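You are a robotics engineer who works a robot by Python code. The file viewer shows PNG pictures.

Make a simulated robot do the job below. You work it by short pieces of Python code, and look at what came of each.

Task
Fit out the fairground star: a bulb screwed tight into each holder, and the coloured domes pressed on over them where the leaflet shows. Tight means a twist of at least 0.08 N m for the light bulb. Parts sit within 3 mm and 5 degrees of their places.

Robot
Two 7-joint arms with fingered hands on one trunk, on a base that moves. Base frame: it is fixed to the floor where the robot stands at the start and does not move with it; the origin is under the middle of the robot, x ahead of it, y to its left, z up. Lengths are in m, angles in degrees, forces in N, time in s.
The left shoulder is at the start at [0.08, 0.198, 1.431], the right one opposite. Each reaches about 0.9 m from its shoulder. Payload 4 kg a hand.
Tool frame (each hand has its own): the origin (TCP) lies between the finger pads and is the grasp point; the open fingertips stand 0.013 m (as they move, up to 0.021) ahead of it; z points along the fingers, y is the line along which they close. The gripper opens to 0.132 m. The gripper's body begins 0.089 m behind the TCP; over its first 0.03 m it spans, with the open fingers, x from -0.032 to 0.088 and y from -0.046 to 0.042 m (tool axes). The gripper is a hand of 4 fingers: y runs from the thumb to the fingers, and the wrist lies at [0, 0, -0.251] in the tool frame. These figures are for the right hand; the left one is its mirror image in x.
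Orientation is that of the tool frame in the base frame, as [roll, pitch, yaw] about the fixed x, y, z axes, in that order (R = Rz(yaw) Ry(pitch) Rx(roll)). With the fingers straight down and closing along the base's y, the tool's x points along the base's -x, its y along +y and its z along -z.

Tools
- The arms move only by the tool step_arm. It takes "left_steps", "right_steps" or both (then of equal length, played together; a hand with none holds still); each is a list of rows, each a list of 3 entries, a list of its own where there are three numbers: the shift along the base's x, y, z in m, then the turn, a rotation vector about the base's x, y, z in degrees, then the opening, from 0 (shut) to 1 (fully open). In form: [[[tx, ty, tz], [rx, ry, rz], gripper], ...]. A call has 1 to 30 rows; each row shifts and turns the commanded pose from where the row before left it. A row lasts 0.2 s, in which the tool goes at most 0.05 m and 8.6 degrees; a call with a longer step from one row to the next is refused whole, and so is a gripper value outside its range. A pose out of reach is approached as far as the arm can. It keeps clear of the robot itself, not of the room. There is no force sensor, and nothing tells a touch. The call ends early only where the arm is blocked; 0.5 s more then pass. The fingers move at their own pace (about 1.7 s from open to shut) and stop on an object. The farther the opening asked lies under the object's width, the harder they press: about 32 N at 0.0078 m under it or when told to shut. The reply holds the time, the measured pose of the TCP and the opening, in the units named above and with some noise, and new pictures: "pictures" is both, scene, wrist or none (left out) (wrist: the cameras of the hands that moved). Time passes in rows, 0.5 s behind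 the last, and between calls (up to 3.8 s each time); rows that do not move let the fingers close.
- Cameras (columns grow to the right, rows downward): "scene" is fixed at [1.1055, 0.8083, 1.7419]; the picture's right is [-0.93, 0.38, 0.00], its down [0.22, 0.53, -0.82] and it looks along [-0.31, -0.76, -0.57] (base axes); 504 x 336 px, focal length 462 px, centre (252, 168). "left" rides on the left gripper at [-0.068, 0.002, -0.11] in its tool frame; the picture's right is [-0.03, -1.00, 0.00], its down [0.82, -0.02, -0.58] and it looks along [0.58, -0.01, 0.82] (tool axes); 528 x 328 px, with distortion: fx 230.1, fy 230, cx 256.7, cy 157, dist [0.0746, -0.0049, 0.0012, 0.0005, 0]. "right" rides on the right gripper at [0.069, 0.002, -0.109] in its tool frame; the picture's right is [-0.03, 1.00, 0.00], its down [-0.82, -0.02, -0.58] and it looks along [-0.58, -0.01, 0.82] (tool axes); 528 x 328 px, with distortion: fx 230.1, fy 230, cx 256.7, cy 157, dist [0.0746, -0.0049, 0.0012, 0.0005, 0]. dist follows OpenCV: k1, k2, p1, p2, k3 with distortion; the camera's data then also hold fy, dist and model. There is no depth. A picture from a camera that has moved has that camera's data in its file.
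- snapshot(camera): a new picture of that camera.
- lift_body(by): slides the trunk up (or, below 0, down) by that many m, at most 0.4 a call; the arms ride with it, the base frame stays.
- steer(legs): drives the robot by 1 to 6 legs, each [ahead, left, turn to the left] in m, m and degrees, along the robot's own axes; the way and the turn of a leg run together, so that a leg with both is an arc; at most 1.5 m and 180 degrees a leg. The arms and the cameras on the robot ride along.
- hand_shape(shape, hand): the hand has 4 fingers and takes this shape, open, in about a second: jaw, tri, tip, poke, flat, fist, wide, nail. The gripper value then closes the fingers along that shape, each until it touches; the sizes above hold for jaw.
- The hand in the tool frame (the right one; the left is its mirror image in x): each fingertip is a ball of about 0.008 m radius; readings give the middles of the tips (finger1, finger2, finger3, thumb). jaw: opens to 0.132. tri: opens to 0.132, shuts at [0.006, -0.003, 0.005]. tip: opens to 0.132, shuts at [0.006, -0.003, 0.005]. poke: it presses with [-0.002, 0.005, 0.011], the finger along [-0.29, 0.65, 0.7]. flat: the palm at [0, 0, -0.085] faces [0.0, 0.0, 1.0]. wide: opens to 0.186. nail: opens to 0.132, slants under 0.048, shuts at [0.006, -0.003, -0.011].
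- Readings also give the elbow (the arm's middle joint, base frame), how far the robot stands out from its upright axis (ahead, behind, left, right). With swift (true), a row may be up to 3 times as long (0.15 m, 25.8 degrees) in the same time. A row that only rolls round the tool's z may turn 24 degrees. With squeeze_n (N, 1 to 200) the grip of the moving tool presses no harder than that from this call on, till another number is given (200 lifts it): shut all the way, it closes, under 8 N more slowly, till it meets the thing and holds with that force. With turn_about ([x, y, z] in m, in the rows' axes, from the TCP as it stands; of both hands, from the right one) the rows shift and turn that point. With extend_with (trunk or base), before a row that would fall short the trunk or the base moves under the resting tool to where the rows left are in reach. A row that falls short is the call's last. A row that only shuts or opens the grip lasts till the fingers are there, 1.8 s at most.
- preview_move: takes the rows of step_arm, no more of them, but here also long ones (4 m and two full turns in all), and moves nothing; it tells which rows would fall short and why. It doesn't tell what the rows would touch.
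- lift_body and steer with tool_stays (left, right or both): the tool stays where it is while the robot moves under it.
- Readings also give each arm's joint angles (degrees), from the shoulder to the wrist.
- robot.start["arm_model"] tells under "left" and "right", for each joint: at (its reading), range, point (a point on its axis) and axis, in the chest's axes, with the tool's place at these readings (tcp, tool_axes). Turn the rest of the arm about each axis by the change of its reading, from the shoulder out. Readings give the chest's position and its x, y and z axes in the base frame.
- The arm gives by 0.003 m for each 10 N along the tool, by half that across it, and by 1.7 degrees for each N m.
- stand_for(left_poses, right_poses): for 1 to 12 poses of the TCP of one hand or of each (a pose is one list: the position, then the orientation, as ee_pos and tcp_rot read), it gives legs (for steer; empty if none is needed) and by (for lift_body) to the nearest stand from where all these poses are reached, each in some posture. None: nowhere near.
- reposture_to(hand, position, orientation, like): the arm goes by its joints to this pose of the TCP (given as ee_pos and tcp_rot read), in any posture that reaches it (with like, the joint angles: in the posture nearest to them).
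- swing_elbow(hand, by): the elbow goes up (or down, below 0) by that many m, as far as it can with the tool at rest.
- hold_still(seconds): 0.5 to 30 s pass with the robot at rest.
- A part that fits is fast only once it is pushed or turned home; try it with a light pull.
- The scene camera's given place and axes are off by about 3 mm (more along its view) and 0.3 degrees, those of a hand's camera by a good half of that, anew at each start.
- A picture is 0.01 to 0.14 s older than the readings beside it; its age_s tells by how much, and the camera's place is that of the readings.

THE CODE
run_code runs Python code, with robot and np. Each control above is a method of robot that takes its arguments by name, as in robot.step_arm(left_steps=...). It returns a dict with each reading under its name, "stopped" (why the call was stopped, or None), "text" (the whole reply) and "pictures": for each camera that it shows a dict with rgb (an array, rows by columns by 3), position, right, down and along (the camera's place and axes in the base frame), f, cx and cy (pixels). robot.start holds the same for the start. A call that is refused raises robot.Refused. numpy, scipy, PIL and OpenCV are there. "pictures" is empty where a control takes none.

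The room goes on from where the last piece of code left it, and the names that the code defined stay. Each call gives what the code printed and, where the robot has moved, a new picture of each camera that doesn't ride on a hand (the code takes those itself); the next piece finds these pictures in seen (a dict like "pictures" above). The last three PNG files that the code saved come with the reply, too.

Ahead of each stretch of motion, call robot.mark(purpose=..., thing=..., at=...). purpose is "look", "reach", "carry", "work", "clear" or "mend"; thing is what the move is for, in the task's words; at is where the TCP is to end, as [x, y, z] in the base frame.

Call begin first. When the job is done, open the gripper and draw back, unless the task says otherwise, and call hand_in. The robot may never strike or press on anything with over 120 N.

Request:
begin()

```text
The code runs in /workdir/runs/start0.
t: 0.0
left_ee_pos: [0.6532, 0.0564, 1.0752]
left_tcp_rot: [-180.0, -0.1, -179.9]
left_width: 0.1317
left_shape: jaw
left_fingertips: [[-0.0181, 0.0742, 0.0045], [0.0176, 0.0733, 0.0049], [0.0177, -0.0741, 0.005], [-0.0179, -0.0734, 0.0051]]
left_joint angles: [-13.8, 50.1, 6.1, 53.3, 125.2, 141.1, -130.9]
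left_elbow: [0.3578, 0.1286, 1.2587]
right_ee_pos: [0.3604, -0.2841, 1.0279]
right_tcp_rot: [-179.9, -0.1, -180.0]
right_width: 0.1316
right_shape: jaw
right_fingertips: [[0.0179, 0.0735, 0.0055], [-0.018, 0.0735, 0.0047], [-0.0181, -0.0739, 0.0048], [0.0181, -0.0739, 0.004]]
right_joint angles: [17.4, -40.3, 68.8, 88.9, 108.6, 160.9, 1.2]
right_elbow: [0.0815, -0.1962, 1.172]
trunk travel left (down, up): [-0.84, 0.0]
robot x, y, heading: [0.0009, 0.0013, 0.0]
stands out: [0.749, 0.275, 0.279, 0.368]
chest position: [0.0027, -0.0018, 1.4303]
chest axes: [[1.0, 0.0, -0.0024], [0.0, 1.0, 0.0006], [0.0024, -0.0006, 1.0]]
at 0 s; pictures: scene
```

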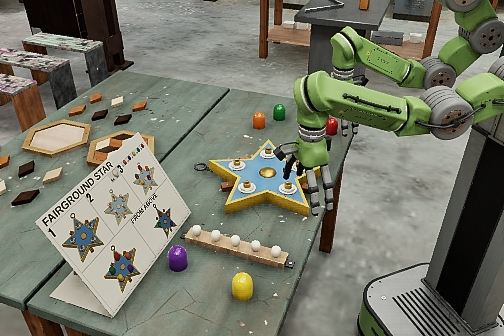

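```python
import numpy as np, cv2
from PIL import Image
print(robot.start.keys())
print(robot.start['arm_model'])
pics={}
for c in ['scene','left','right']:
    r=robot.snapshot(camera=c)
    p=r['pictures'][c]
    pics[c]=p
    print(c,{k:v for k,v in p.items() if k!='rgb'})
def save(rgb,name,s=2,box=None):
    im=Image.fromarray(np.asarray(rgb).astype(np.uint8))
    if box: im=im.crop(box)
    im=im.resize((int(im.width*s),int(im.height*s)),Image.BICUBIC)
    im.save(name)
save(pics['scene']['rgb'],'scene.png',3)
save(pics['left']['rgb'],'left.png',2.5)
save(pics['right']['rgb'],'right.png',2.5)
```

```text
dict_keys(['stopped', 'text', 't', 'left_ee_pos', 'left_tcp_rot', 'left_width', 'left_shape', 'left_fingertips', 'left_joint angles', 'left_elbow', 'right_ee_pos', 'right_tcp_rot', 'right_width', 'right_shape', 'right_fingertips', 'right_joint angles', 'right_elbow', 'trunk travel left (down, up)', 'robot x, y, heading', 'stands out', 'chest position', 'chest axes', 'pictures', 'arm_model'])
{'left': {'at': [-13.81, 50.11, 6.1, 53.33, 125.23, 141.08, -130.94], 'range': [[-107.0, 107.0], [-66.0, 124.0], [-26.0, 95.0], [2.0, 147.0], [-164.0, 164.0], [-164.0, 164.0], [-172.0, 172.0]], 'point': [[0.0763, 0.1985, 0.1003], [0.0766, 0.1984, 0.0002], [0.202, 0.1676, -0.1072], [0.3571, 0.1294, -0.1703], [0.4582, 0.1046, -0.1713], [0.6479, 0.0579, -0.1014], [0.6481, 0.0579, -0.1714]], 'axis': [[-0.0024, 0.0006, 1.0], [-0.2388, -0.9711, 0.0], [-0.2388, -0.9711, 0.0], [-0.2388, -0.9711, 0.0], [-0.9143, 0.2248, -0.3368], [-0.5694, 0.6544, 0.4975], [-0.0038, 0.0008, 1.0]], 'slides': [False, False, False, False, False, False, False], 'tcp': [0.6488, 0.0577, -0.3528], 'tool_axes': [[-1.0, -0.0001, -0.0038], [-0.0001, 1.0, -0.0008], [0.0038, -0.0008, -1.0]]}, 'right': {'at': [17.44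, -40.31, 68.77, 88.89, 108.63, 160.89, 1.17], 'range': [[-107.0, 107.0], [-66.0, 124.0], [-26.0, 95.0], [2.0, 147.0], [-164.0, 164.0], [-164.0, 164.0], [-172.0, 172.0]], 'point': [[0.0763, -0.1966, 0.1005], [0.0766, -0.1967, 0.0004], [-0.0268, -0.1642, -0.1279], [0.0801, -0.1977, -0.2581], [0.1786, -0.2287, -0.245], [0.3542, -0.2839, -0.1492], [0.3545, -0.2839, -0.2192]], 'axis': [[0.0024, -0.0006, -1.0], [-0.2997, -0.954, -0.0001], [-0.2997, -0.954, -0.0001], [-0.2997, -0.954, -0.0001], [0.8463, -0.2659, 0.4617], [0.8676, 0.0175, -0.4969], [0.0038, -0.0006, -1.0]], 'slides': [False, False, False, False, False, False, False], 'tcp': [0.3552, -0.284, -0.4005], 'tool_axes': [[-1.0, 0.0, -0.0038], [0.0, 1.0, -0.0006], [0.0038, -0.0006, -1.0]]}}
scene {'position': array([1.1055, 0.8083, 1.7419]), 'right': array([-0.9263,  0.3769,  0.    ]), 'down': array([ 0.2151,  0.5287, -0.8211]), 'along': array([-0.3095, -0.7605, -0.5708]), 'f': 461.6, 'cx': 252.0, 'cy': 168.0, 'age_s': 0.102}
left {'position': array([0.7231, 0.0574, 1.1847]), 'right': array([ 0.0254, -0.9997, -0.0013]), 'down': array([-0.8159, -0.0214,  0.5778]), 'along': array([-0.5776, -0.0137, -0.8161]), 'f': 230.1, 'cx': 256.7, 'cy': 157.0, 'fy': 230.0, 'dist': array([ 0.0746, -0.0049,  0.0012,  0.0005,  0.    ]), 'model': 'radial', 'age_s': 0.031}
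right {'position': array([ 0.2921, -0.2844,  1.1364]), 'right': array([0.0246, 0.9997, 0.0015]), 'down': array([ 0.8173, -0.021 ,  0.5759]), 'along': array([ 0.5758, -0.0129, -0.8175]), 'f': 230.1, 'cx': 256.7, 'cy': 157.0, 'fy': 230.0, 'dist': array([ 0.0746, -0.0049,  0.0012,  0.0005,  0.    ]), 'model': 'radial', 'age_s': 0.038}
at 0 s; pictures: scene.png, left.png, right.png
```

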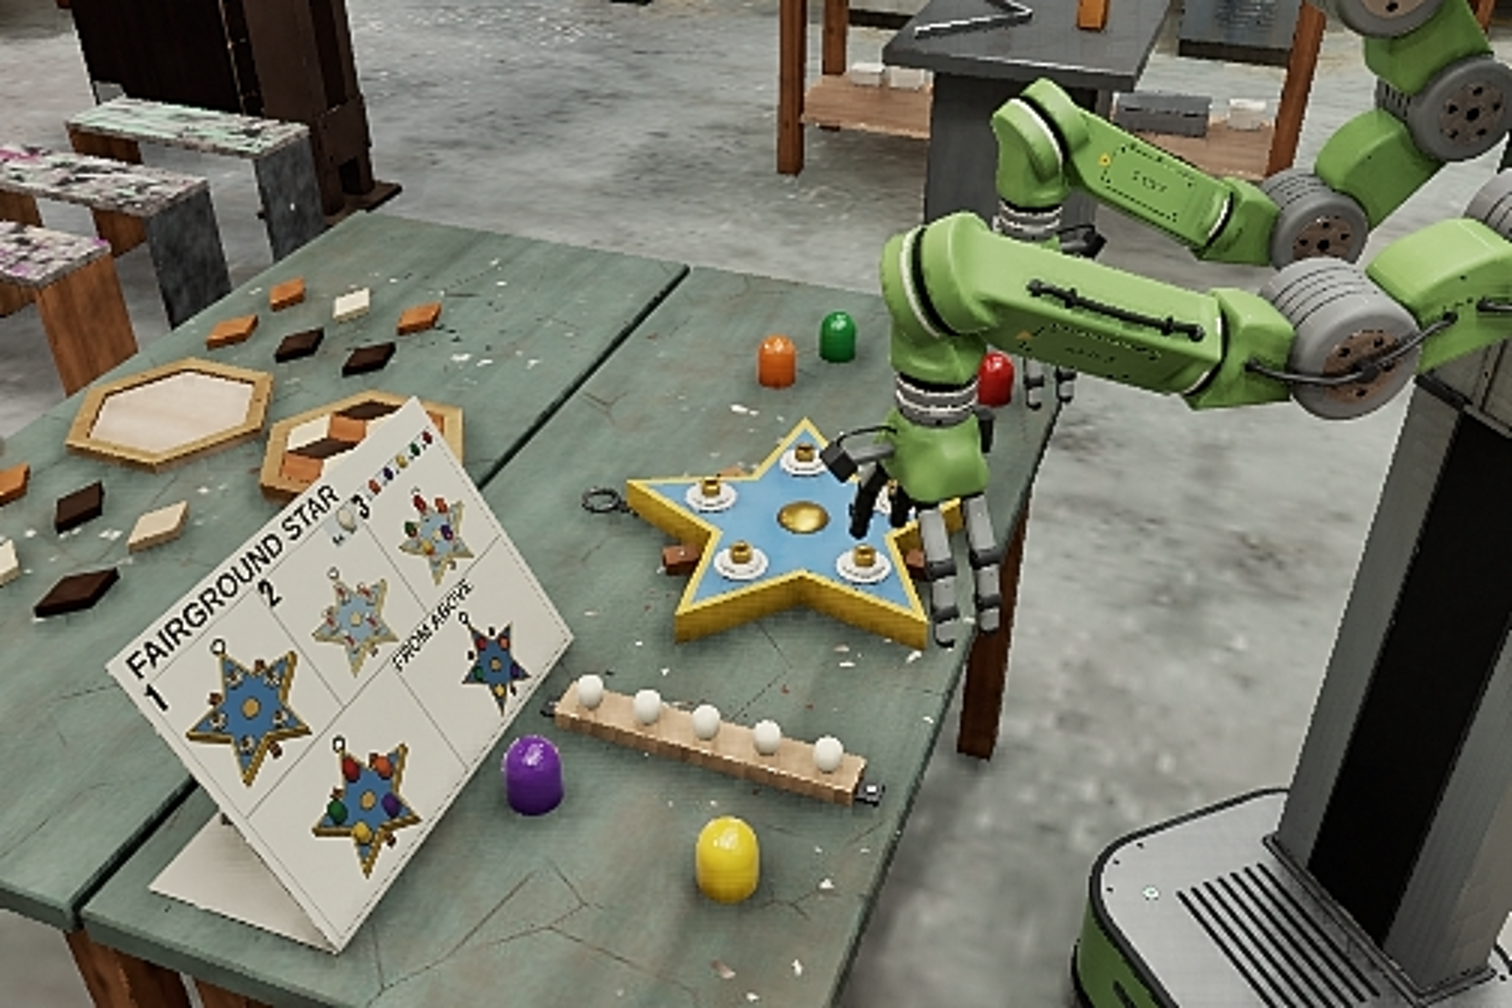

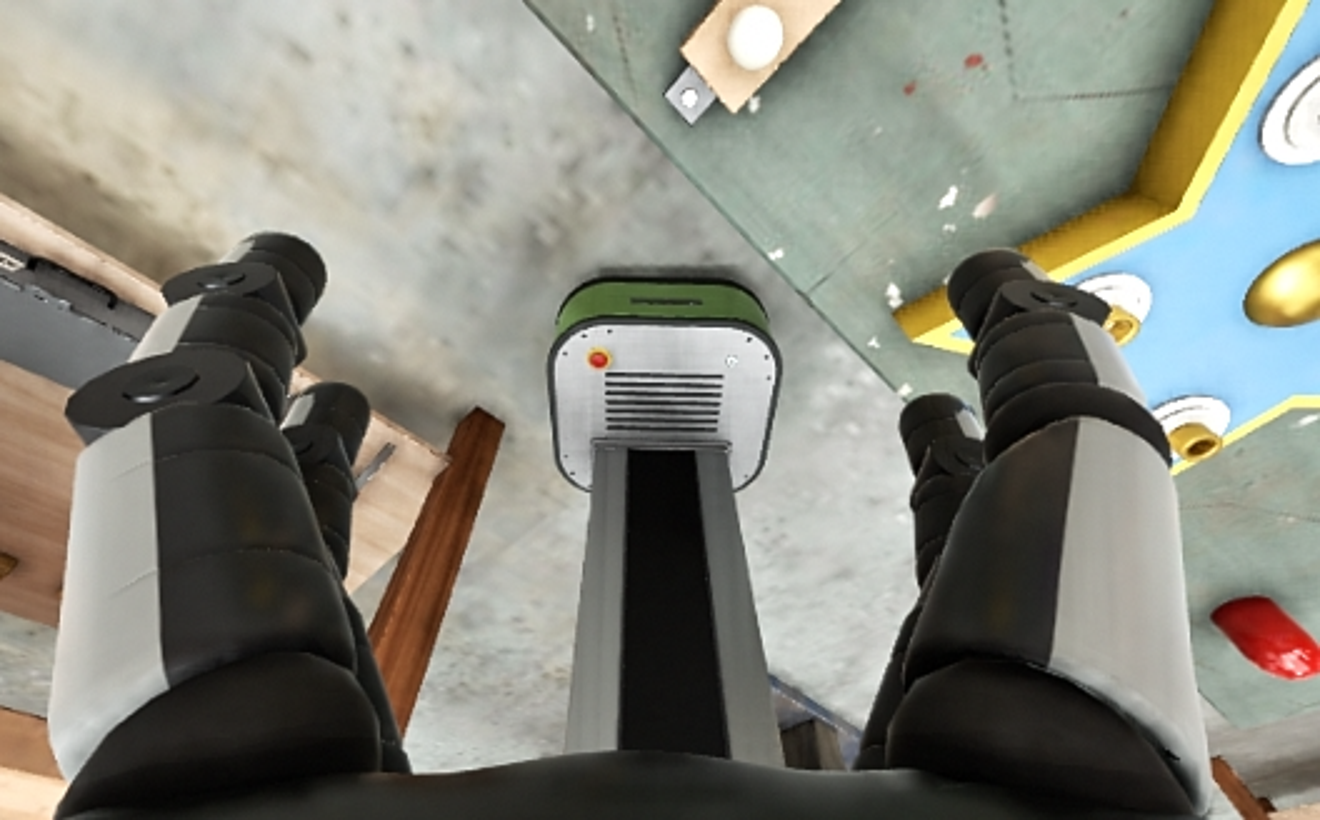

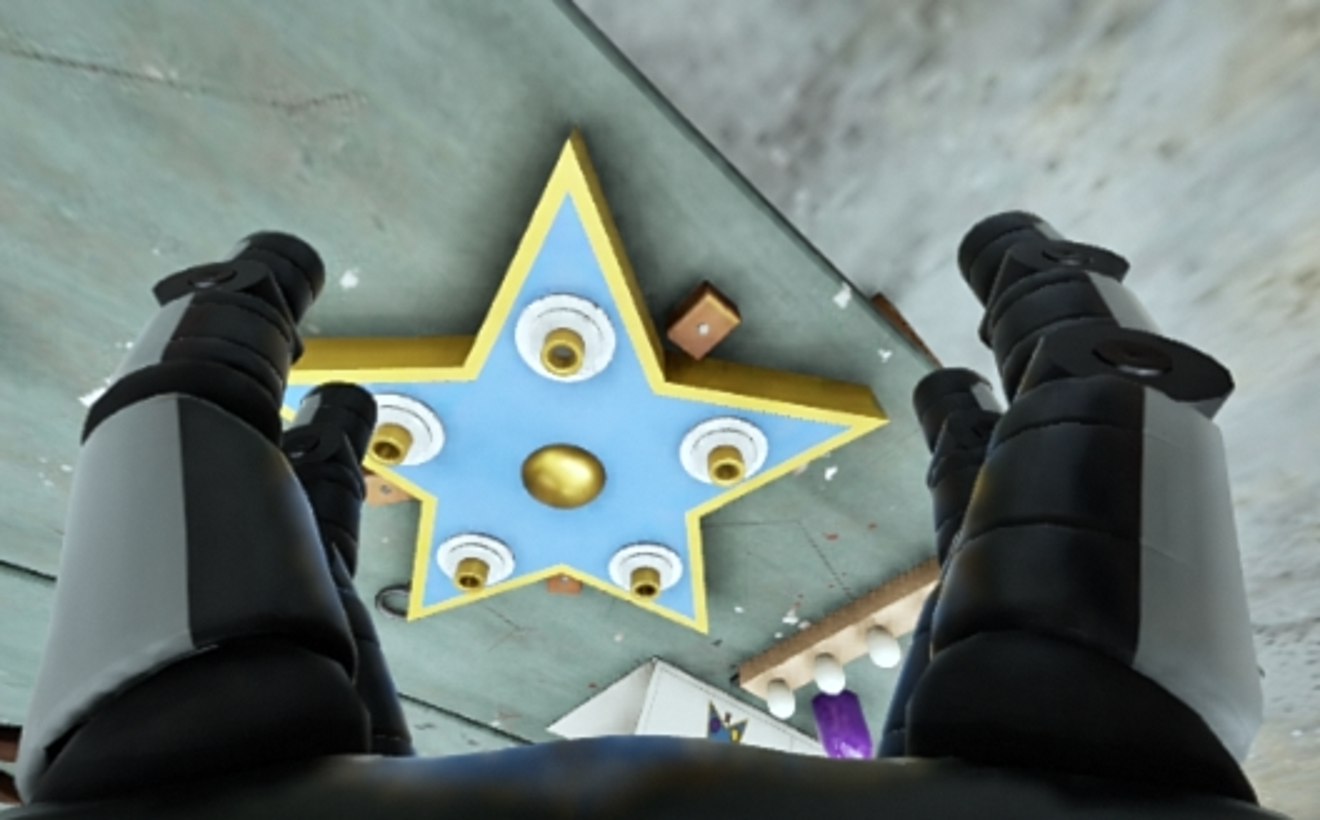

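```python
def avg(cam,n=8):
    ims=[];
    for i in range(n):
        p=robot.snapshot(camera=cam)['pictures'][cam]
        ims.append(np.asarray(p['rgb']).astype(np.float32))
    q=dict(p); q['rgb']=np.mean(ims,0); return q
S0=avg('scene',12); L0=avg('left',4); R0=avg('right',4)
save(S0['rgb'],'a.png',7,(30,125,200,325))
save(S0['rgb'],'b.png',8,(170,90,360,230))
```

```text
at 0 s; pictures: a.png, b.png
```

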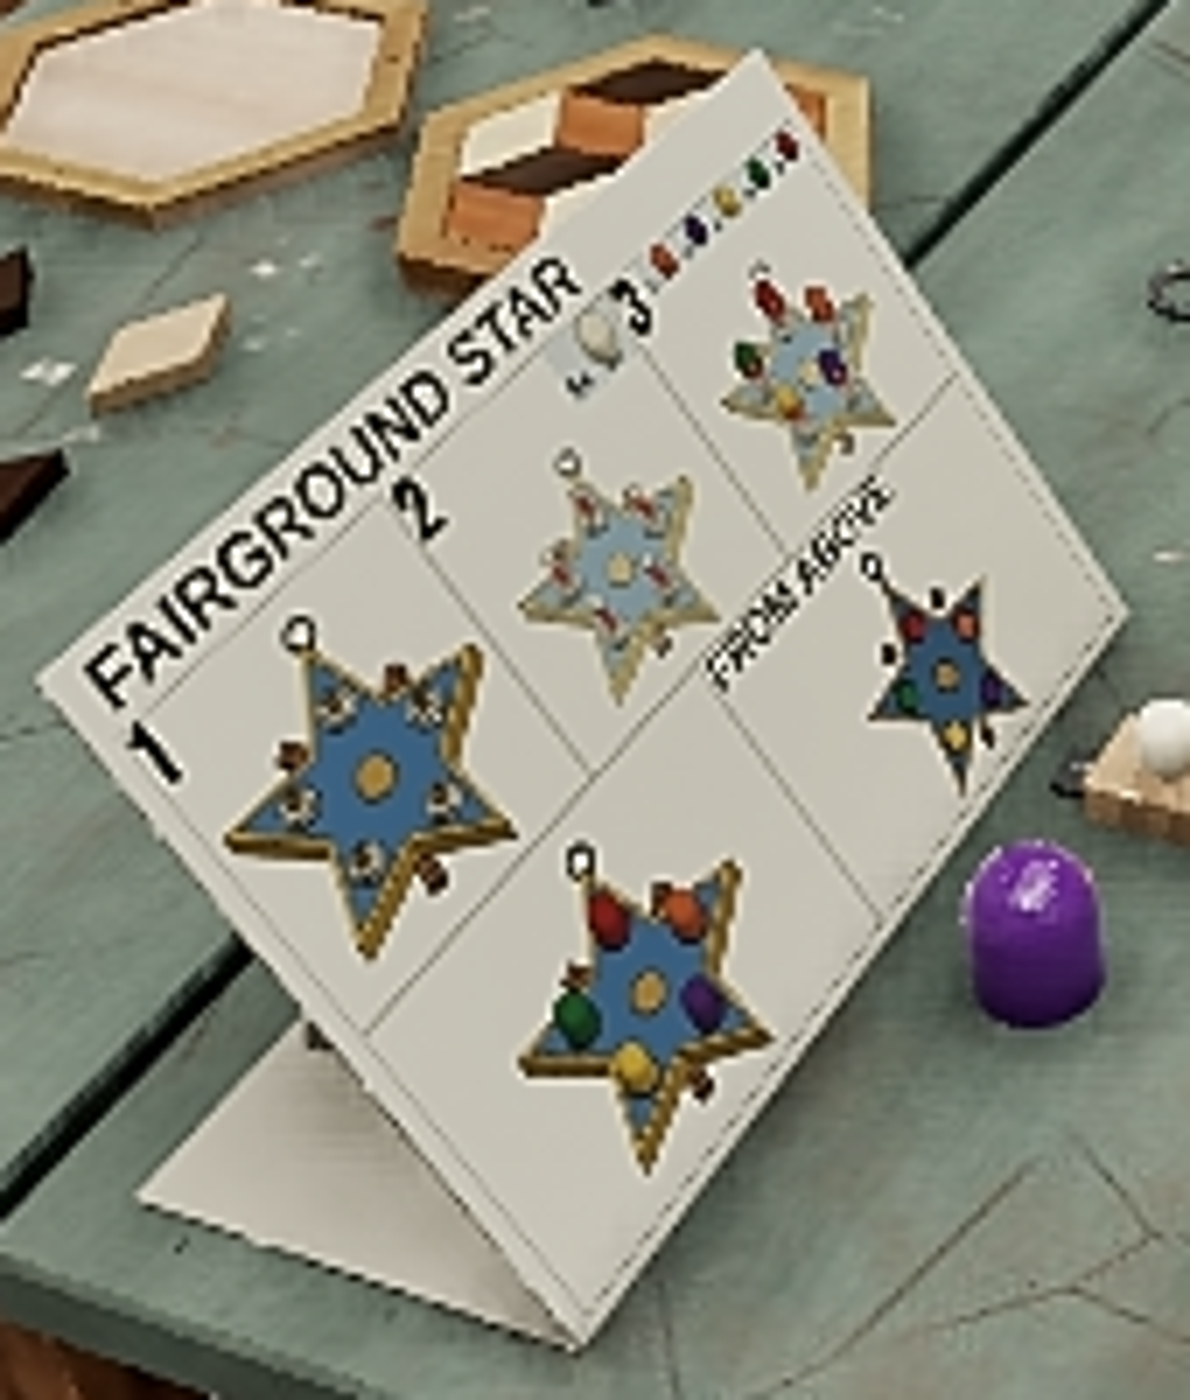

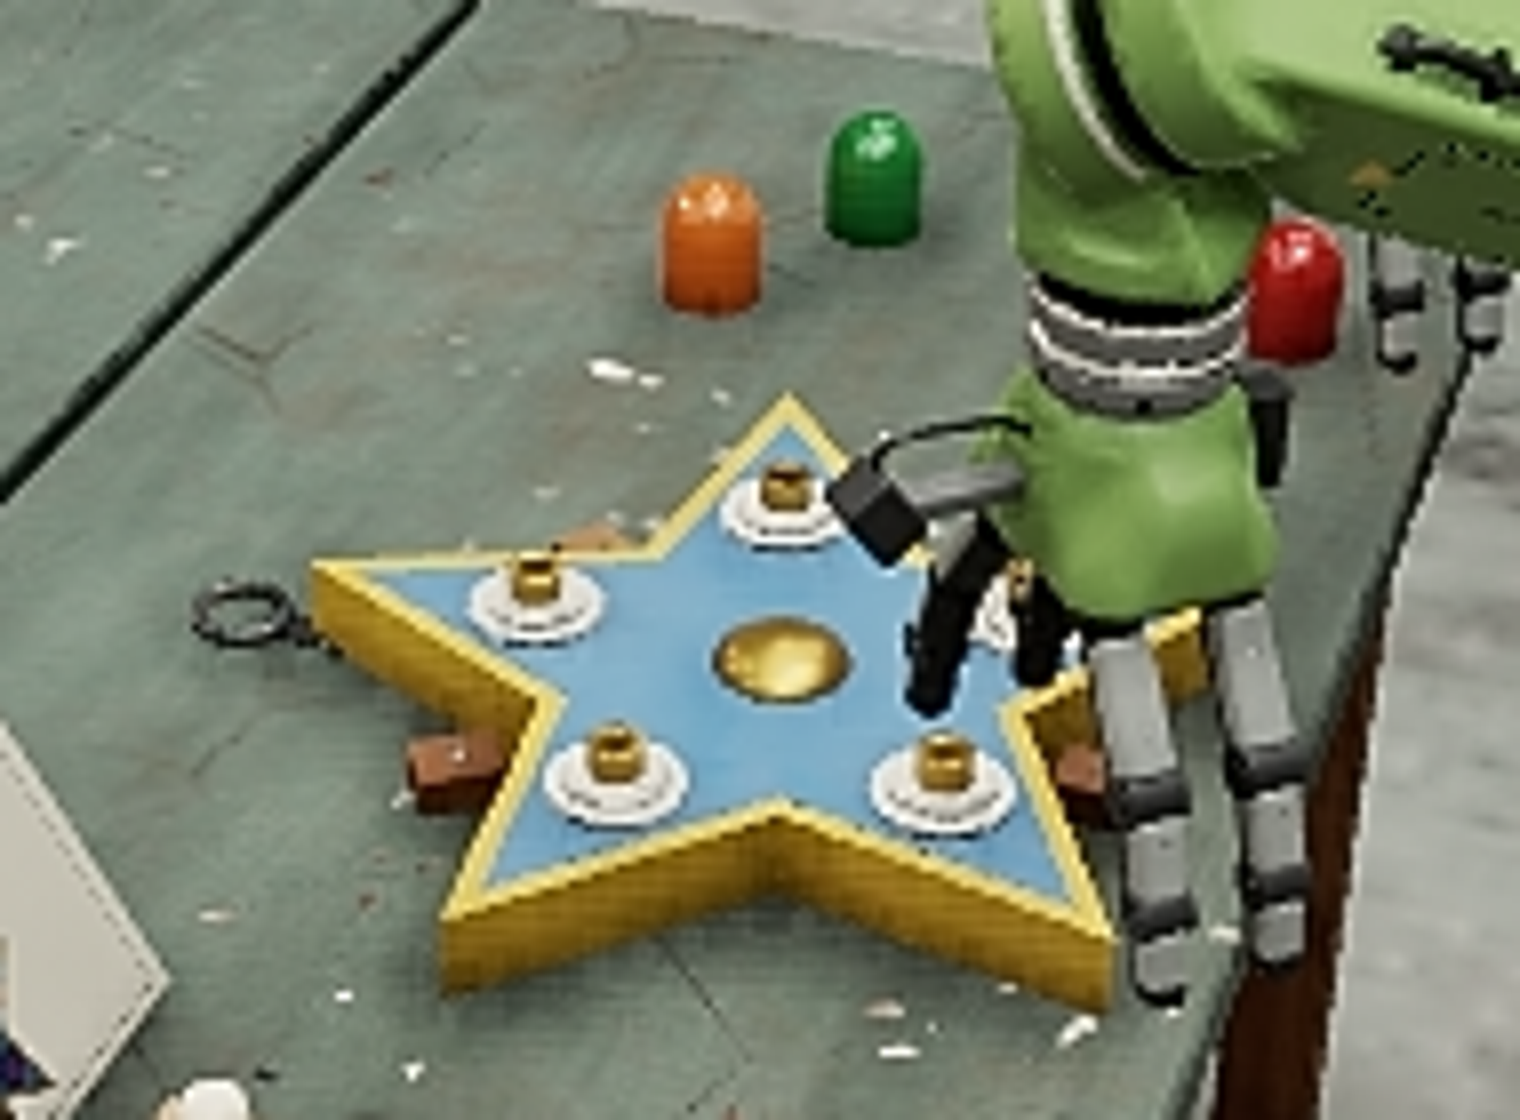

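```python
src=np.array([[30+38/7,125+683/7],[30+757/7,125+48/7],[30+1130/7,125+610/7],[30+580/7,125+1352/7]],np.float32)-0.5
dst=np.array([[0,0],[1400,0],[1400,1000],[0,1000]],np.float32)
H=cv2.getPerspectiveTransform(src,dst)
Image.fromarray(cv2.warpPerspective(S0['rgb'],H,(1400,1000),flags=cv2.INTER_CUBIC).clip(0,255).astype(np.uint8)).save('a.png')
save(R0['rgb'],'b.png',6,(130,90,370,290))
save(S0['rgb'],'c.png',9,(160,215,305,310))
```

```text
at 0 s; pictures: a.png, b.png, c.png
```

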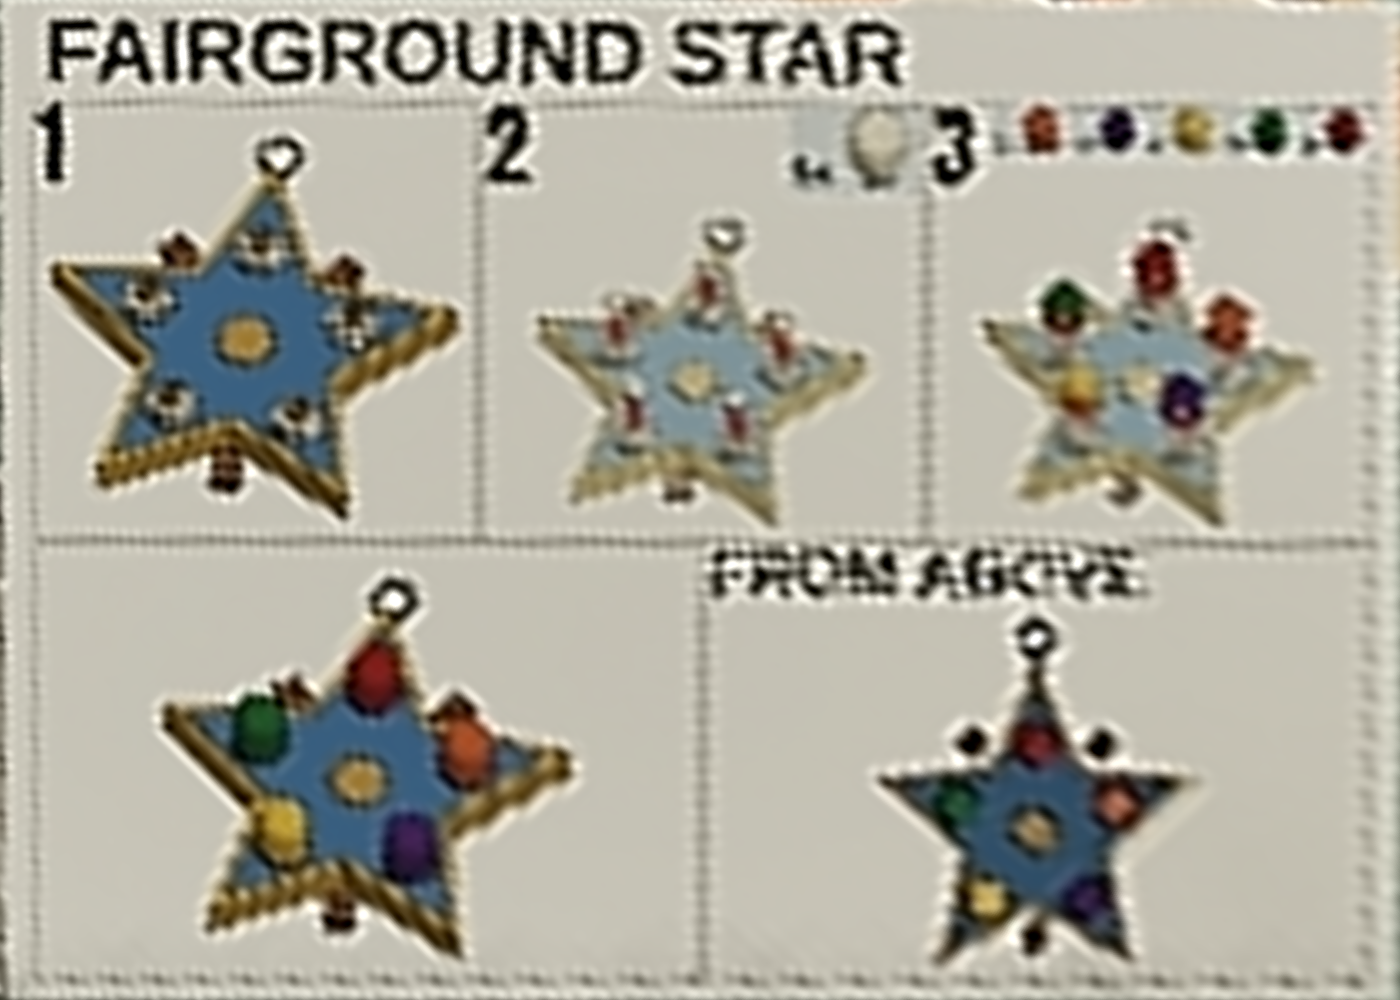

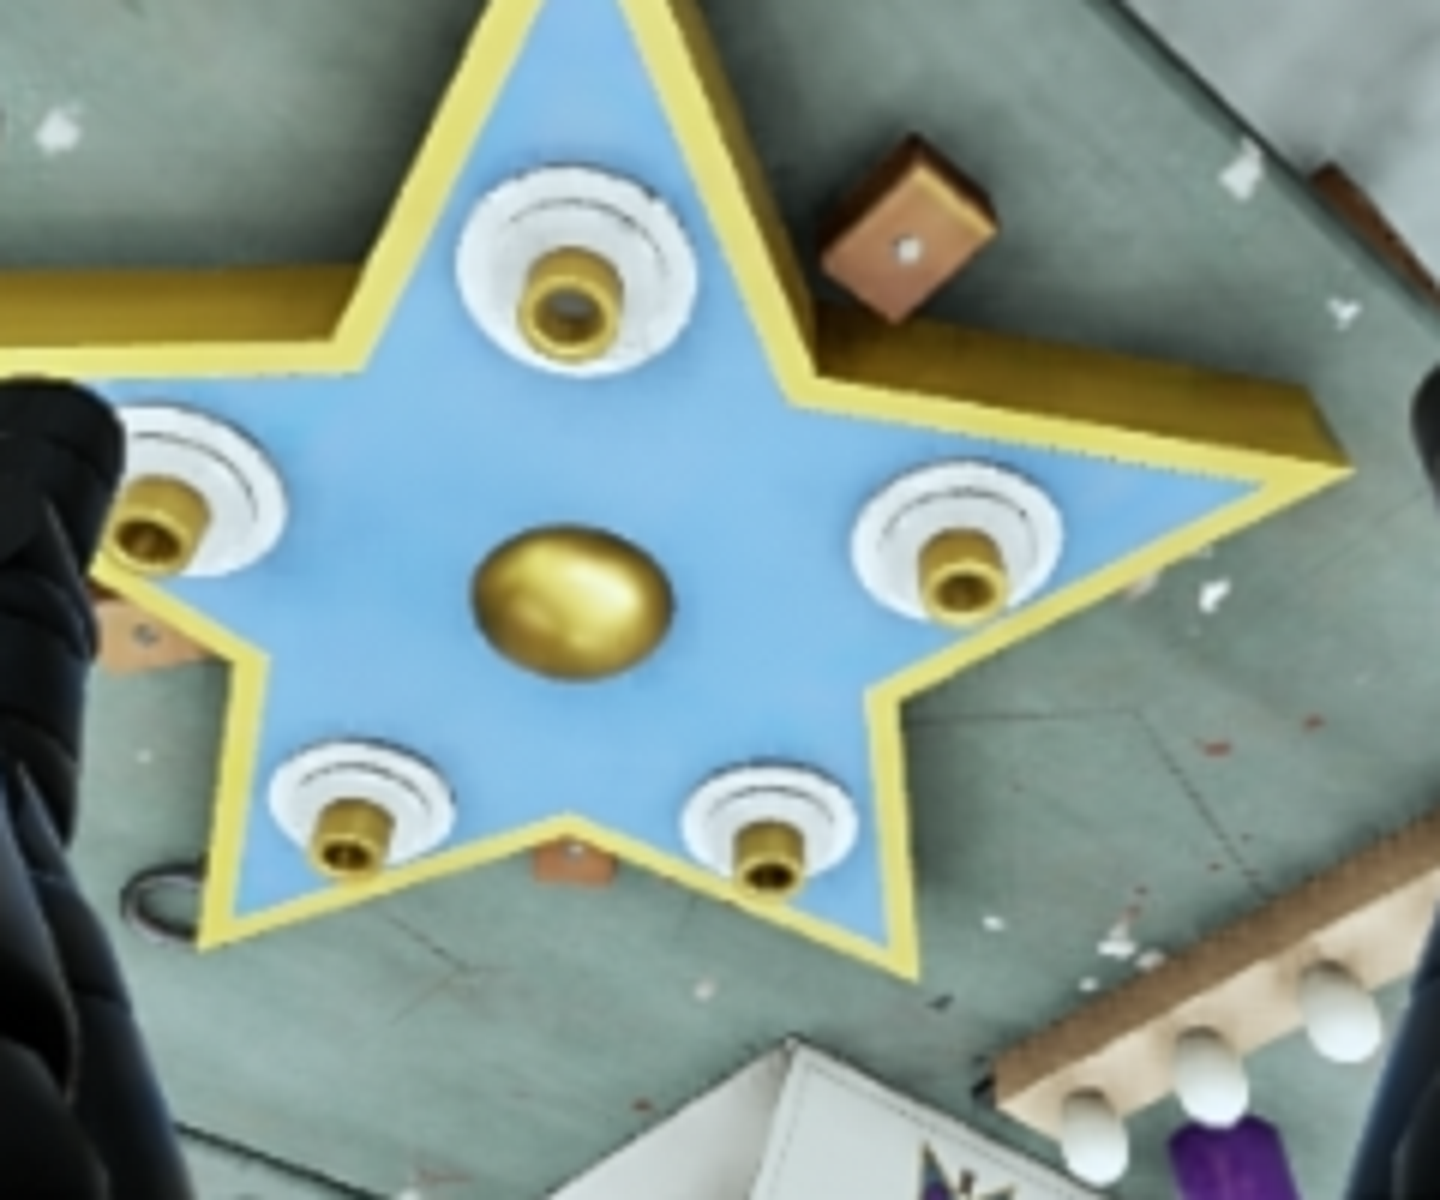

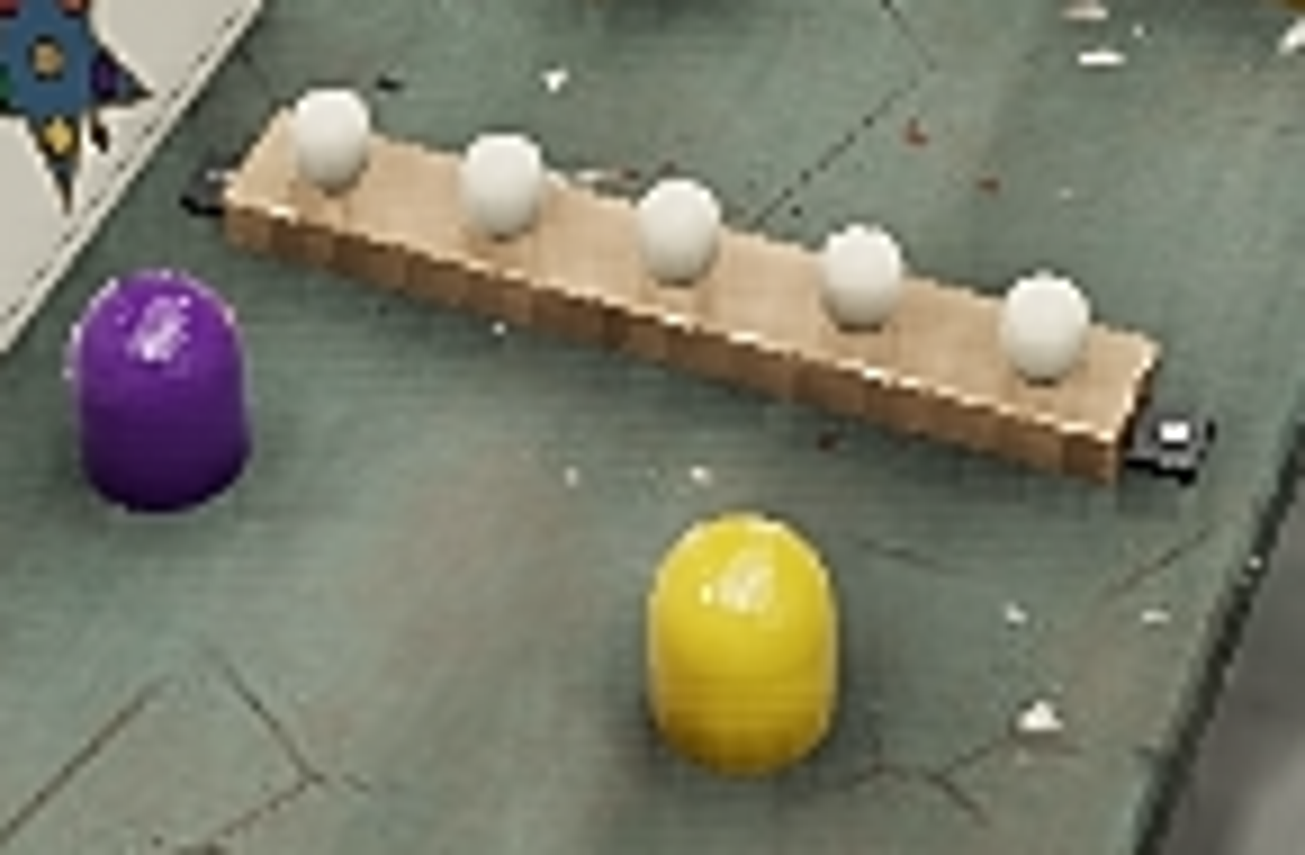

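```python
from scipy.spatial.transform import Rotation as Rot
from scipy.optimize import least_squares
np.set_printoptions(precision=4,suppress=True,linewidth=160)
def camR(p):
    M=np.array([p['right'],p['down'],p['along']],float); U,_,V=np.linalg.svd(M); return U@V
def proj(p,X):
    X=np.atleast_2d(np.asarray(X,float)); c=(X-np.array(p['position']))@camR(p).T
    x=c[:,0]/c[:,2]; y=c[:,1]/c[:,2]
    if 'dist' in p:
        k1,k2,p1,p2,k3=p['dist']; r2=x*x+y*y; k=1+k1*r2+k2*r2**2+k3*r2**3
        x,y=x*k+2*p1*x*y+p2*(r2+2*x*x), y*k+p1*(r2+2*y*y)+2*p2*x*y
    return np.stack([p['f']*x+p['cx'],p.get('fy',p['f'])*y+p['cy']],1)
def ray(p,uv):
    x=(uv[0]-p['cx'])/p['f']; y=(uv[1]-p['cy'])/p.get('fy',p['f'])
    if 'dist' in p:
        k1,k2,p1,p2,k3=p['dist']; x0,y0=x,y
        for i in range(30):
            r2=x*x+y*y; k=1+k1*r2+k2*r2**2+k3*r2**3
            x,y=(x0-(2*p1*x*y+p2*(r2+2*x*x)))/k,(y0-(p1*(r2+2*y*y)+2*p2*x*y))/k
    d=camR(p).T@np.array([x,y,1]); return np.array(p['position'],float),d/np.linalg.norm(d)
def onz(p,uv,z):
    o,d=ray(p,uv); return o+d*(z-o[2])/d[2]
def tri(obs):
    A=np.zeros((3,3));b=np.zeros(3);rs=[]
    for p,uv in obs:
        o,d=ray(p,uv); M=np.eye(3)-np.outer(d,d); A+=M;b+=M@o; rs.append((o,M))
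    X=np.linalg.solve(A,b); return X,np.array([np.linalg.norm(M@(X-o)) for o,M in rs])
sb=lambda x,y:(170+x/8,90+y/8)
rb=lambda x,y:(130+x/6,90+y/6)
sc=lambda x,y:(160+x/9,215+y/9)
pairs={'tipring':(sb(310,563),rb(198,951)),'tipgreen':(sb(442,918),rb(919,981)),'tipyellow':(sb(1117,940),rb(1358,470)),
'centre':(sb(781,660),rb(573,603)),
'hred':(sb(536,563),rb(346,853)),'hgreen':(sb(616,738),rb(769,873)),'hyellow':(sb(946,745),rb(962,592)),'horange':(sb(785,473),rb(146,541)),
'b0':(sc(331,138),rb(1094,1137)),'b1':(sc(502,185),rb(1211,1076)),'b2':(sc(678,230),rb(1341,1012)),
'bottomgreen':(sb(443,996),None),'bottomyellow':(sb(1108,1015),rb(1308,387))}
for k,(a,b) in pairs.items():
    if b is not None: print(k,*tri([(S0,a),(R0,b)]))
print('b4',*tri([(S0,sc(1044,326)),(L0,(755/2.5,37/2.5))]))
```

```text
tipring [ 0.7382 -0.4965  0.8371] [0.0009 0.0009]
tipgreen [ 0.7662 -0.2388  0.839 ] [0.0026 0.0026]
tipyellow [ 0.5308 -0.1303  0.8388] [0.003 0.003]
centre [ 0.576  -0.348   0.8377] [0.0027 0.0027]
hred [ 0.658  -0.4244  0.8603] [0.0023 0.0023]
hgreen [ 0.6725 -0.2926  0.8613] [0.0031 0.0031]
hyellow [ 0.5522 -0.2381  0.8621] [0.0033 0.0033]
horange [ 0.5295 -0.4519  0.8591] [0.0022 0.0022]
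b0 [ 0.8793 -0.163   0.8364] [0.003 0.003]
b1 [ 0.8352 -0.1222  0.8359] [0.0033 0.0033]
b2 [ 0.7907 -0.0816  0.8365] [0.0036 0.0036]
bottomyellow [ 0.5306 -0.1314  0.8002] [0.0035 0.0035]
b4 [ 0.7019 -0.0012  0.8388] [0.0034 0.0034]
at 0 s; pictures: none, as the robot has not moved
```

```python
s3=lambda x,y:(x/3,y/3)
zt=0.80
for k,uv in dict(edge1=s3(1060,420),edge2=s3(975,630),edge3=s3(835,1000),far1=s3(690,265),far2=s3(880,297),near1=s3(80,915),near2=s3(370,1000),leafR=s3(573,637),leafL=s3(340,952),leafback=s3(150,888)).items():
    print(k,onz(S0,uv,zt))
print('leg foot',onz(S0,s3(975,757),0))
for k,uv in dict(purple=sc(160,392),yellow=sc(743,643),orange=sb(713,243),green=sb(875,178),red=sb(1295,290)).items():
    X=onz(S0,uv,zt+0.03); print(k,X,np.linalg.norm(X-S0['position']))
print('red dome',*tri([(S0,sb(1295,290)),(L0,(1268/2.5,637/2.5))]))
for uv in [(525,0),(900,395)]: print('L edge',onz(L0,(uv[0]/2.5,uv[1]/2.5),zt))
for uv in [(570,0),(935,360)]: print('R edge',onz(R0,(uv[0]/2.5,uv[1]/2.5),zt))
AM=robot.start['arm_model']
def fk(hand,q):
    m=AM[hand]; T=np.eye(4); pts=[]
    for i in range(7):
        a=np.array(m['axis'][i]); a/=np.linalg.norm(a); p=np.array(m['point'][i])
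        pts.append(T[:3,:3]@p+T[:3,3])
        R=Rot.from_rotvec(a*np.radians(q[i]-m['at'][i])).as_matrix()
        Ti=np.eye(4); Ti[:3,:3]=R; Ti[:3,3]=p-R@p; T=T@Ti
    return T[:3,:3]@np.array(m['tcp'])+T[:3,3], T[:3,:3]@np.array(m['tool_axes']).T, np.array(pts)
print(fk('left',AM['left']['at']))
```

```text
edge1 [ 0.1548 -0.4751  0.8   ]
edge2 [ 0.4687 -0.1443  0.8   ]
edge3 [0.7948 0.2097 0.8   ]
far1 [ 0.4416 -1.1009  0.8   ]
far2 [ 0.213  -0.8857  0.8   ]
near1 [ 1.3443 -0.1025  0.8   ]
near2 [1.1335 0.0719 0.8   ]
leafR [ 0.8642 -0.2929  0.8   ]
leafL [1.1487 0.017  0.8   ]
leafback [ 1.2889 -0.1104  0.8   ]
leg foot [ 0.0986 -0.6521 -0.    ]
purple [ 0.958  -0.0856  0.83  ] 1.2854270574456346
yellow [0.8309 0.0702 0.83  ] 1.204919114195621
orange [ 0.4564 -0.7099  0.83  ] 1.886205369608952
green [ 0.3507 -0.7425  0.83  ] 1.9509418326026546
red [ 0.207  -0.5565  0.83  ] 1.8712346662798973
red dome [ 0.2218 -0.5337  0.8449] [0.0003 0.0003]
L edge [0.7093 0.1207 0.8   ]
L edge [ 0.454  -0.1579  0.8   ]
R edge [ 0.3009 -0.3181  0.8   ]
R edge [ 0.5071 -0.0909  0.8   ]
(array([ 0.6488,  0.0577, -0.3528]), array([[-1.    , -0.0001,  0.0038],
       [-0.0001,  1.    , -0.0008],
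       [-0.0038, -0.0008, -1.    ]]), array([[ 0.0763,  0.1985,  0.1003],
       [ 0.0766,  0.1984,  0.0002],
       [ 0.202 ,  0.1676, -0.1072],
       [ 0.3571,  0.1294, -0.1703],
       [ 0.4582,  0.1046, -0.1713],
       [ 0.6479,  0.0579, -0.1014],
       [ 0.6481,  0.0579, -0.1714]]))
at 0 s; pictures: none, as the robot has not moved
```

```python
HD=-42.5
U=np.array([np.cos(np.radians(HD)),np.sin(np.radians(HD)),0]); V=np.array([-U[1],U[0],0]); Z=np.array([0,0,1.])
def Rdown(yaw): # tool down; yaw as in tcp_rot
    return Rot.from_euler('xyz',[180,0,yaw],degrees=True).as_matrix()
def ik_margin(hand,pc,q0=None):
    rng=np.array(AM[hand]['range']); 
    q0=np.array(AM[hand]['at']) if q0 is None else q0
    def f(q6):
        q=np.r_[q6,0]; p,R,_=fk(hand,q)
        mid=rng[:6].mean(1); half=(rng[:6,1]-rng[:6,0])/2
        return np.r_[(p-pc)*1000,(R[:,2]-[0,0,-1])*500,(((q6-mid)/half)**4)*0.5]
    s=least_squares(f,np.clip(q0[:6],rng[:6,0]+1,rng[:6,1]-1),bounds=(rng[:6,0],rng[:6,1]))
    err=np.linalg.norm(s.fun[:6]); m=np.minimum(s.x-rng[:6,0],rng[:6,1]-s.x)
    return err,m.min(),s.x
T={'left':dict(hred=(.772,.133),horange=(.695,.027),hpurple=(.568,.067),hyellow=(.568,.198),b0=(.758,.474),b4=(.518,.474),dpur=(.764,.585),dyel=(.565,.613)),
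   'right':dict(hred=(.772,.133),hgreen=(.693,.239),horange=(.695,.027),dor=(.816,-.215),dgr=(.76,-.31),dred=(.53,-.26))}
for u0,v0,lift in [(0.22,0.18,0),(0.22,0.18,-0.1),(0.17,0.18,-0.1),(0.17,0.18,-0.18)]:
    print('stand',u0,v0,lift)
    for h in T:
        out=[]
        for k,(u,v) in T[h].items():
            rr=[]
            for z in (0.84,0.96):
                e,m,q=ik_margin(h,np.array([u-u0,v-v0,z-1.43-lift])); rr.append('%.0f/%.0f'%(e,m))
            out.append(k+':'+','.join(rr))
        print('  ',h,' '.join(out))
```

```text
stand 0.22 0.18 0
   left hred:0/11,0/28 horange:0/11,0/28 hpurple:0/21,0/30 hyellow:0/24,0/30 b0:0/18,0/29 b4:0/23,0/23 dpur:0/14,0/29 dyel:0/24,0/30
   right hred:0/15,0/29 hgreen:0/18,0/29 horange:0/22,0/30 dor:4/6,0/25 dgr:0/8,0/27 dred:0/24,0/31
stand 0.22 0.18 -0.1
   left hred:0/26,0/29 horange:0/26,0/29 hpurple:0/29,0/15 hyellow:0/32,0/7 b0:0/29,0/21 b4:0/26,0/3 dpur:0/28,0/29 dyel:0/31,0/9
   right hred:0/29,0/28 hgreen:0/29,0/21 horange:0/29,0/14 dor:0/23,0/30 dgr:0/24,0/30 dred:0/32,0/7
stand 0.17 0.18 -0.1
   left hred:0/18,0/32 horange:0/20,0/32 hpurple:0/29,0/18 hyellow:0/30,0/10 b0:0/28,0/28 b4:0/29,0/5 dpur:0/22,0/30 dyel:0/29,0/13
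   right hred:0/24,0/30 hgreen:0/28,0/29 horange:0/29,0/18 dor:1/10,0/30 dgr:0/15,0/31 dred:0/30,0/11
stand 0.17 0.18 -0.18
   left hred:0/29,0/23 horange:0/30,0/22 hpurple:0/24,0/4 hyellow:0/19,28/0 b0:0/31,0/17 b4:0/15,44/0 dpur:0/30,0/21 dyel:0/20,15/0
   right hred:0/30,0/20 hgreen:0/31,0/17 horange:0/24,0/4 dor:0/25,0/25 dgr:0/28,0/24 dred:0/19,26/0
at 0 s; pictures: none, as the robot has not moved
```

```python
print('column foot',tri([(L0,(725/2.5,447/2.5)),(S0,s3(1385,975))]), tri([(L0,(595/2.5,447/2.5)),(S0,s3(1275,840))]))
for z in (0.2,0.25,0.3): print(z,onz(L0,(660/2.5,445/2.5),z),onz(L0,(660/2.5,318/2.5),z))
for u0,v0,lift in [(0.24,0.16,0)]:
    for h in T:
        out=[]
        for k,(u,v) in T[h].items():
            rr=[]
            for z in (0.84,0.96):
                e,m,q=ik_margin(h,np.array([u-u0,v-v0,z-1.43-lift])); rr.append('%.0f/%.0f'%(e,m))
            out.append(k+':'+','.join(rr))
        print('  ',h,' '.join(out))
P=lambda u,v,z:list(U*u+V*v+Z*z)
r=robot.stand_for(left_poses=[P(u,v,0.85)+[180,0,137.5] for u,v in T['left'].values()],right_poses=[P(u,v,0.85)+[180,0,137.5] for u,v in T['right'].values()])
print(r)
```

```text
column foot (array([-0.6521, -0.2791, -0.4766]), array([0.0349, 0.0349])) (array([0.2423, 0.1046, 0.6346]), array([0.0047, 0.0047]))
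0.2 [-0.1168 -0.0036  0.2   ] [0.2023 0.0104 0.2   ]
0.25 [-0.0742 -0.0005  0.25  ] [0.2288 0.0128 0.25  ]
0.3 [-0.0315  0.0026  0.3   ] [0.2552 0.0151 0.3   ]
   left hred:0/14,0/29 horange:0/15,0/29 hpurple:0/23,0/31 hyellow:0/24,0/27 b0:0/19,0/29 b4:0/23,0/22 dpur:0/15,0/29 dyel:0/24,0/30
   right hred:0/17,0/29 hgreen:0/18,0/29 horange:0/23,0/31 dor:0/12,0/29 dgr:0/13,0/29 dred:0/24,0/28
{'stopped': None, 'text': 'legs: [[0.3, -0.075, 0.0], [0.0, 0.0, -30.0]]\nby: -0.1', 'legs': [[0.3, -0.075, 0.0], [0.0, 0.0, -30.0]], 'by': -0.1, 'pictures': {}}
at 0 s; pictures: scene
```

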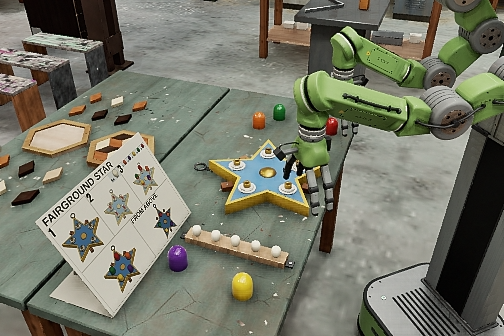

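```python
robot.mark(purpose='reach',thing='first bulb (drive up to the table)',at=[0.81,-0.45,1.075])
r=robot.steer(legs=[[0.298,0.060,-42.5]])
print(r['text'])
S1=avg('scene',6); L1=avg('left',4); R1=avg('right',4)
save(S1['rgb'],'a.png',3); save(L1['rgb'],'b.png',2.5); save(R1['rgb'],'c.png',2.5)
```

```text
t: 3.0
left_ee_pos: [0.8151, -0.4444, 1.0743]
left_tcp_rot: [-179.9, -0.2, 138.1]
left_width: 0.1317
left_shape: jaw
left_fingertips: [[-0.0181, 0.0742, 0.0045], [0.0176, 0.0733, 0.0049], [0.0177, -0.0741, 0.005], [-0.0179, -0.0734, 0.0051]]
left_joint angles: [-13.8, 50.1, 6.1, 53.3, 125.1, 141.2, -131.0]
left_elbow: [0.6431, -0.1943, 1.2615]
right_ee_pos: [0.3687, -0.5015, 1.0269]
right_tcp_rot: [179.9, -0.2, 138.0]
right_width: 0.1316
right_shape: jaw
right_fingertips: [[0.0179, 0.0735, 0.0055], [-0.018, 0.0735, 0.0047], [-0.0181, -0.0739, 0.0048], [0.0181, -0.0739, 0.004]]
right_joint angles: [17.4, -40.4, 68.9, 88.7, 108.6, 161.0, 1.1]
right_elbow: [0.2198, -0.2505, 1.1726]
trunk travel left (down, up): [-0.84, 0.0]
robot x, y, heading: [0.289, -0.0475, -42.1]
stands out: [0.75, 0.275, 0.279, 0.368]
chest position: [0.2928, -0.0536, 1.4301]
chest axes: [[0.7435, -0.6687, -0.0036], [0.6687, 0.7435, 0.0007], [0.0022, -0.003, 1.0]]
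at 3 s; pictures: scene, a.png, b.png, c.png
```

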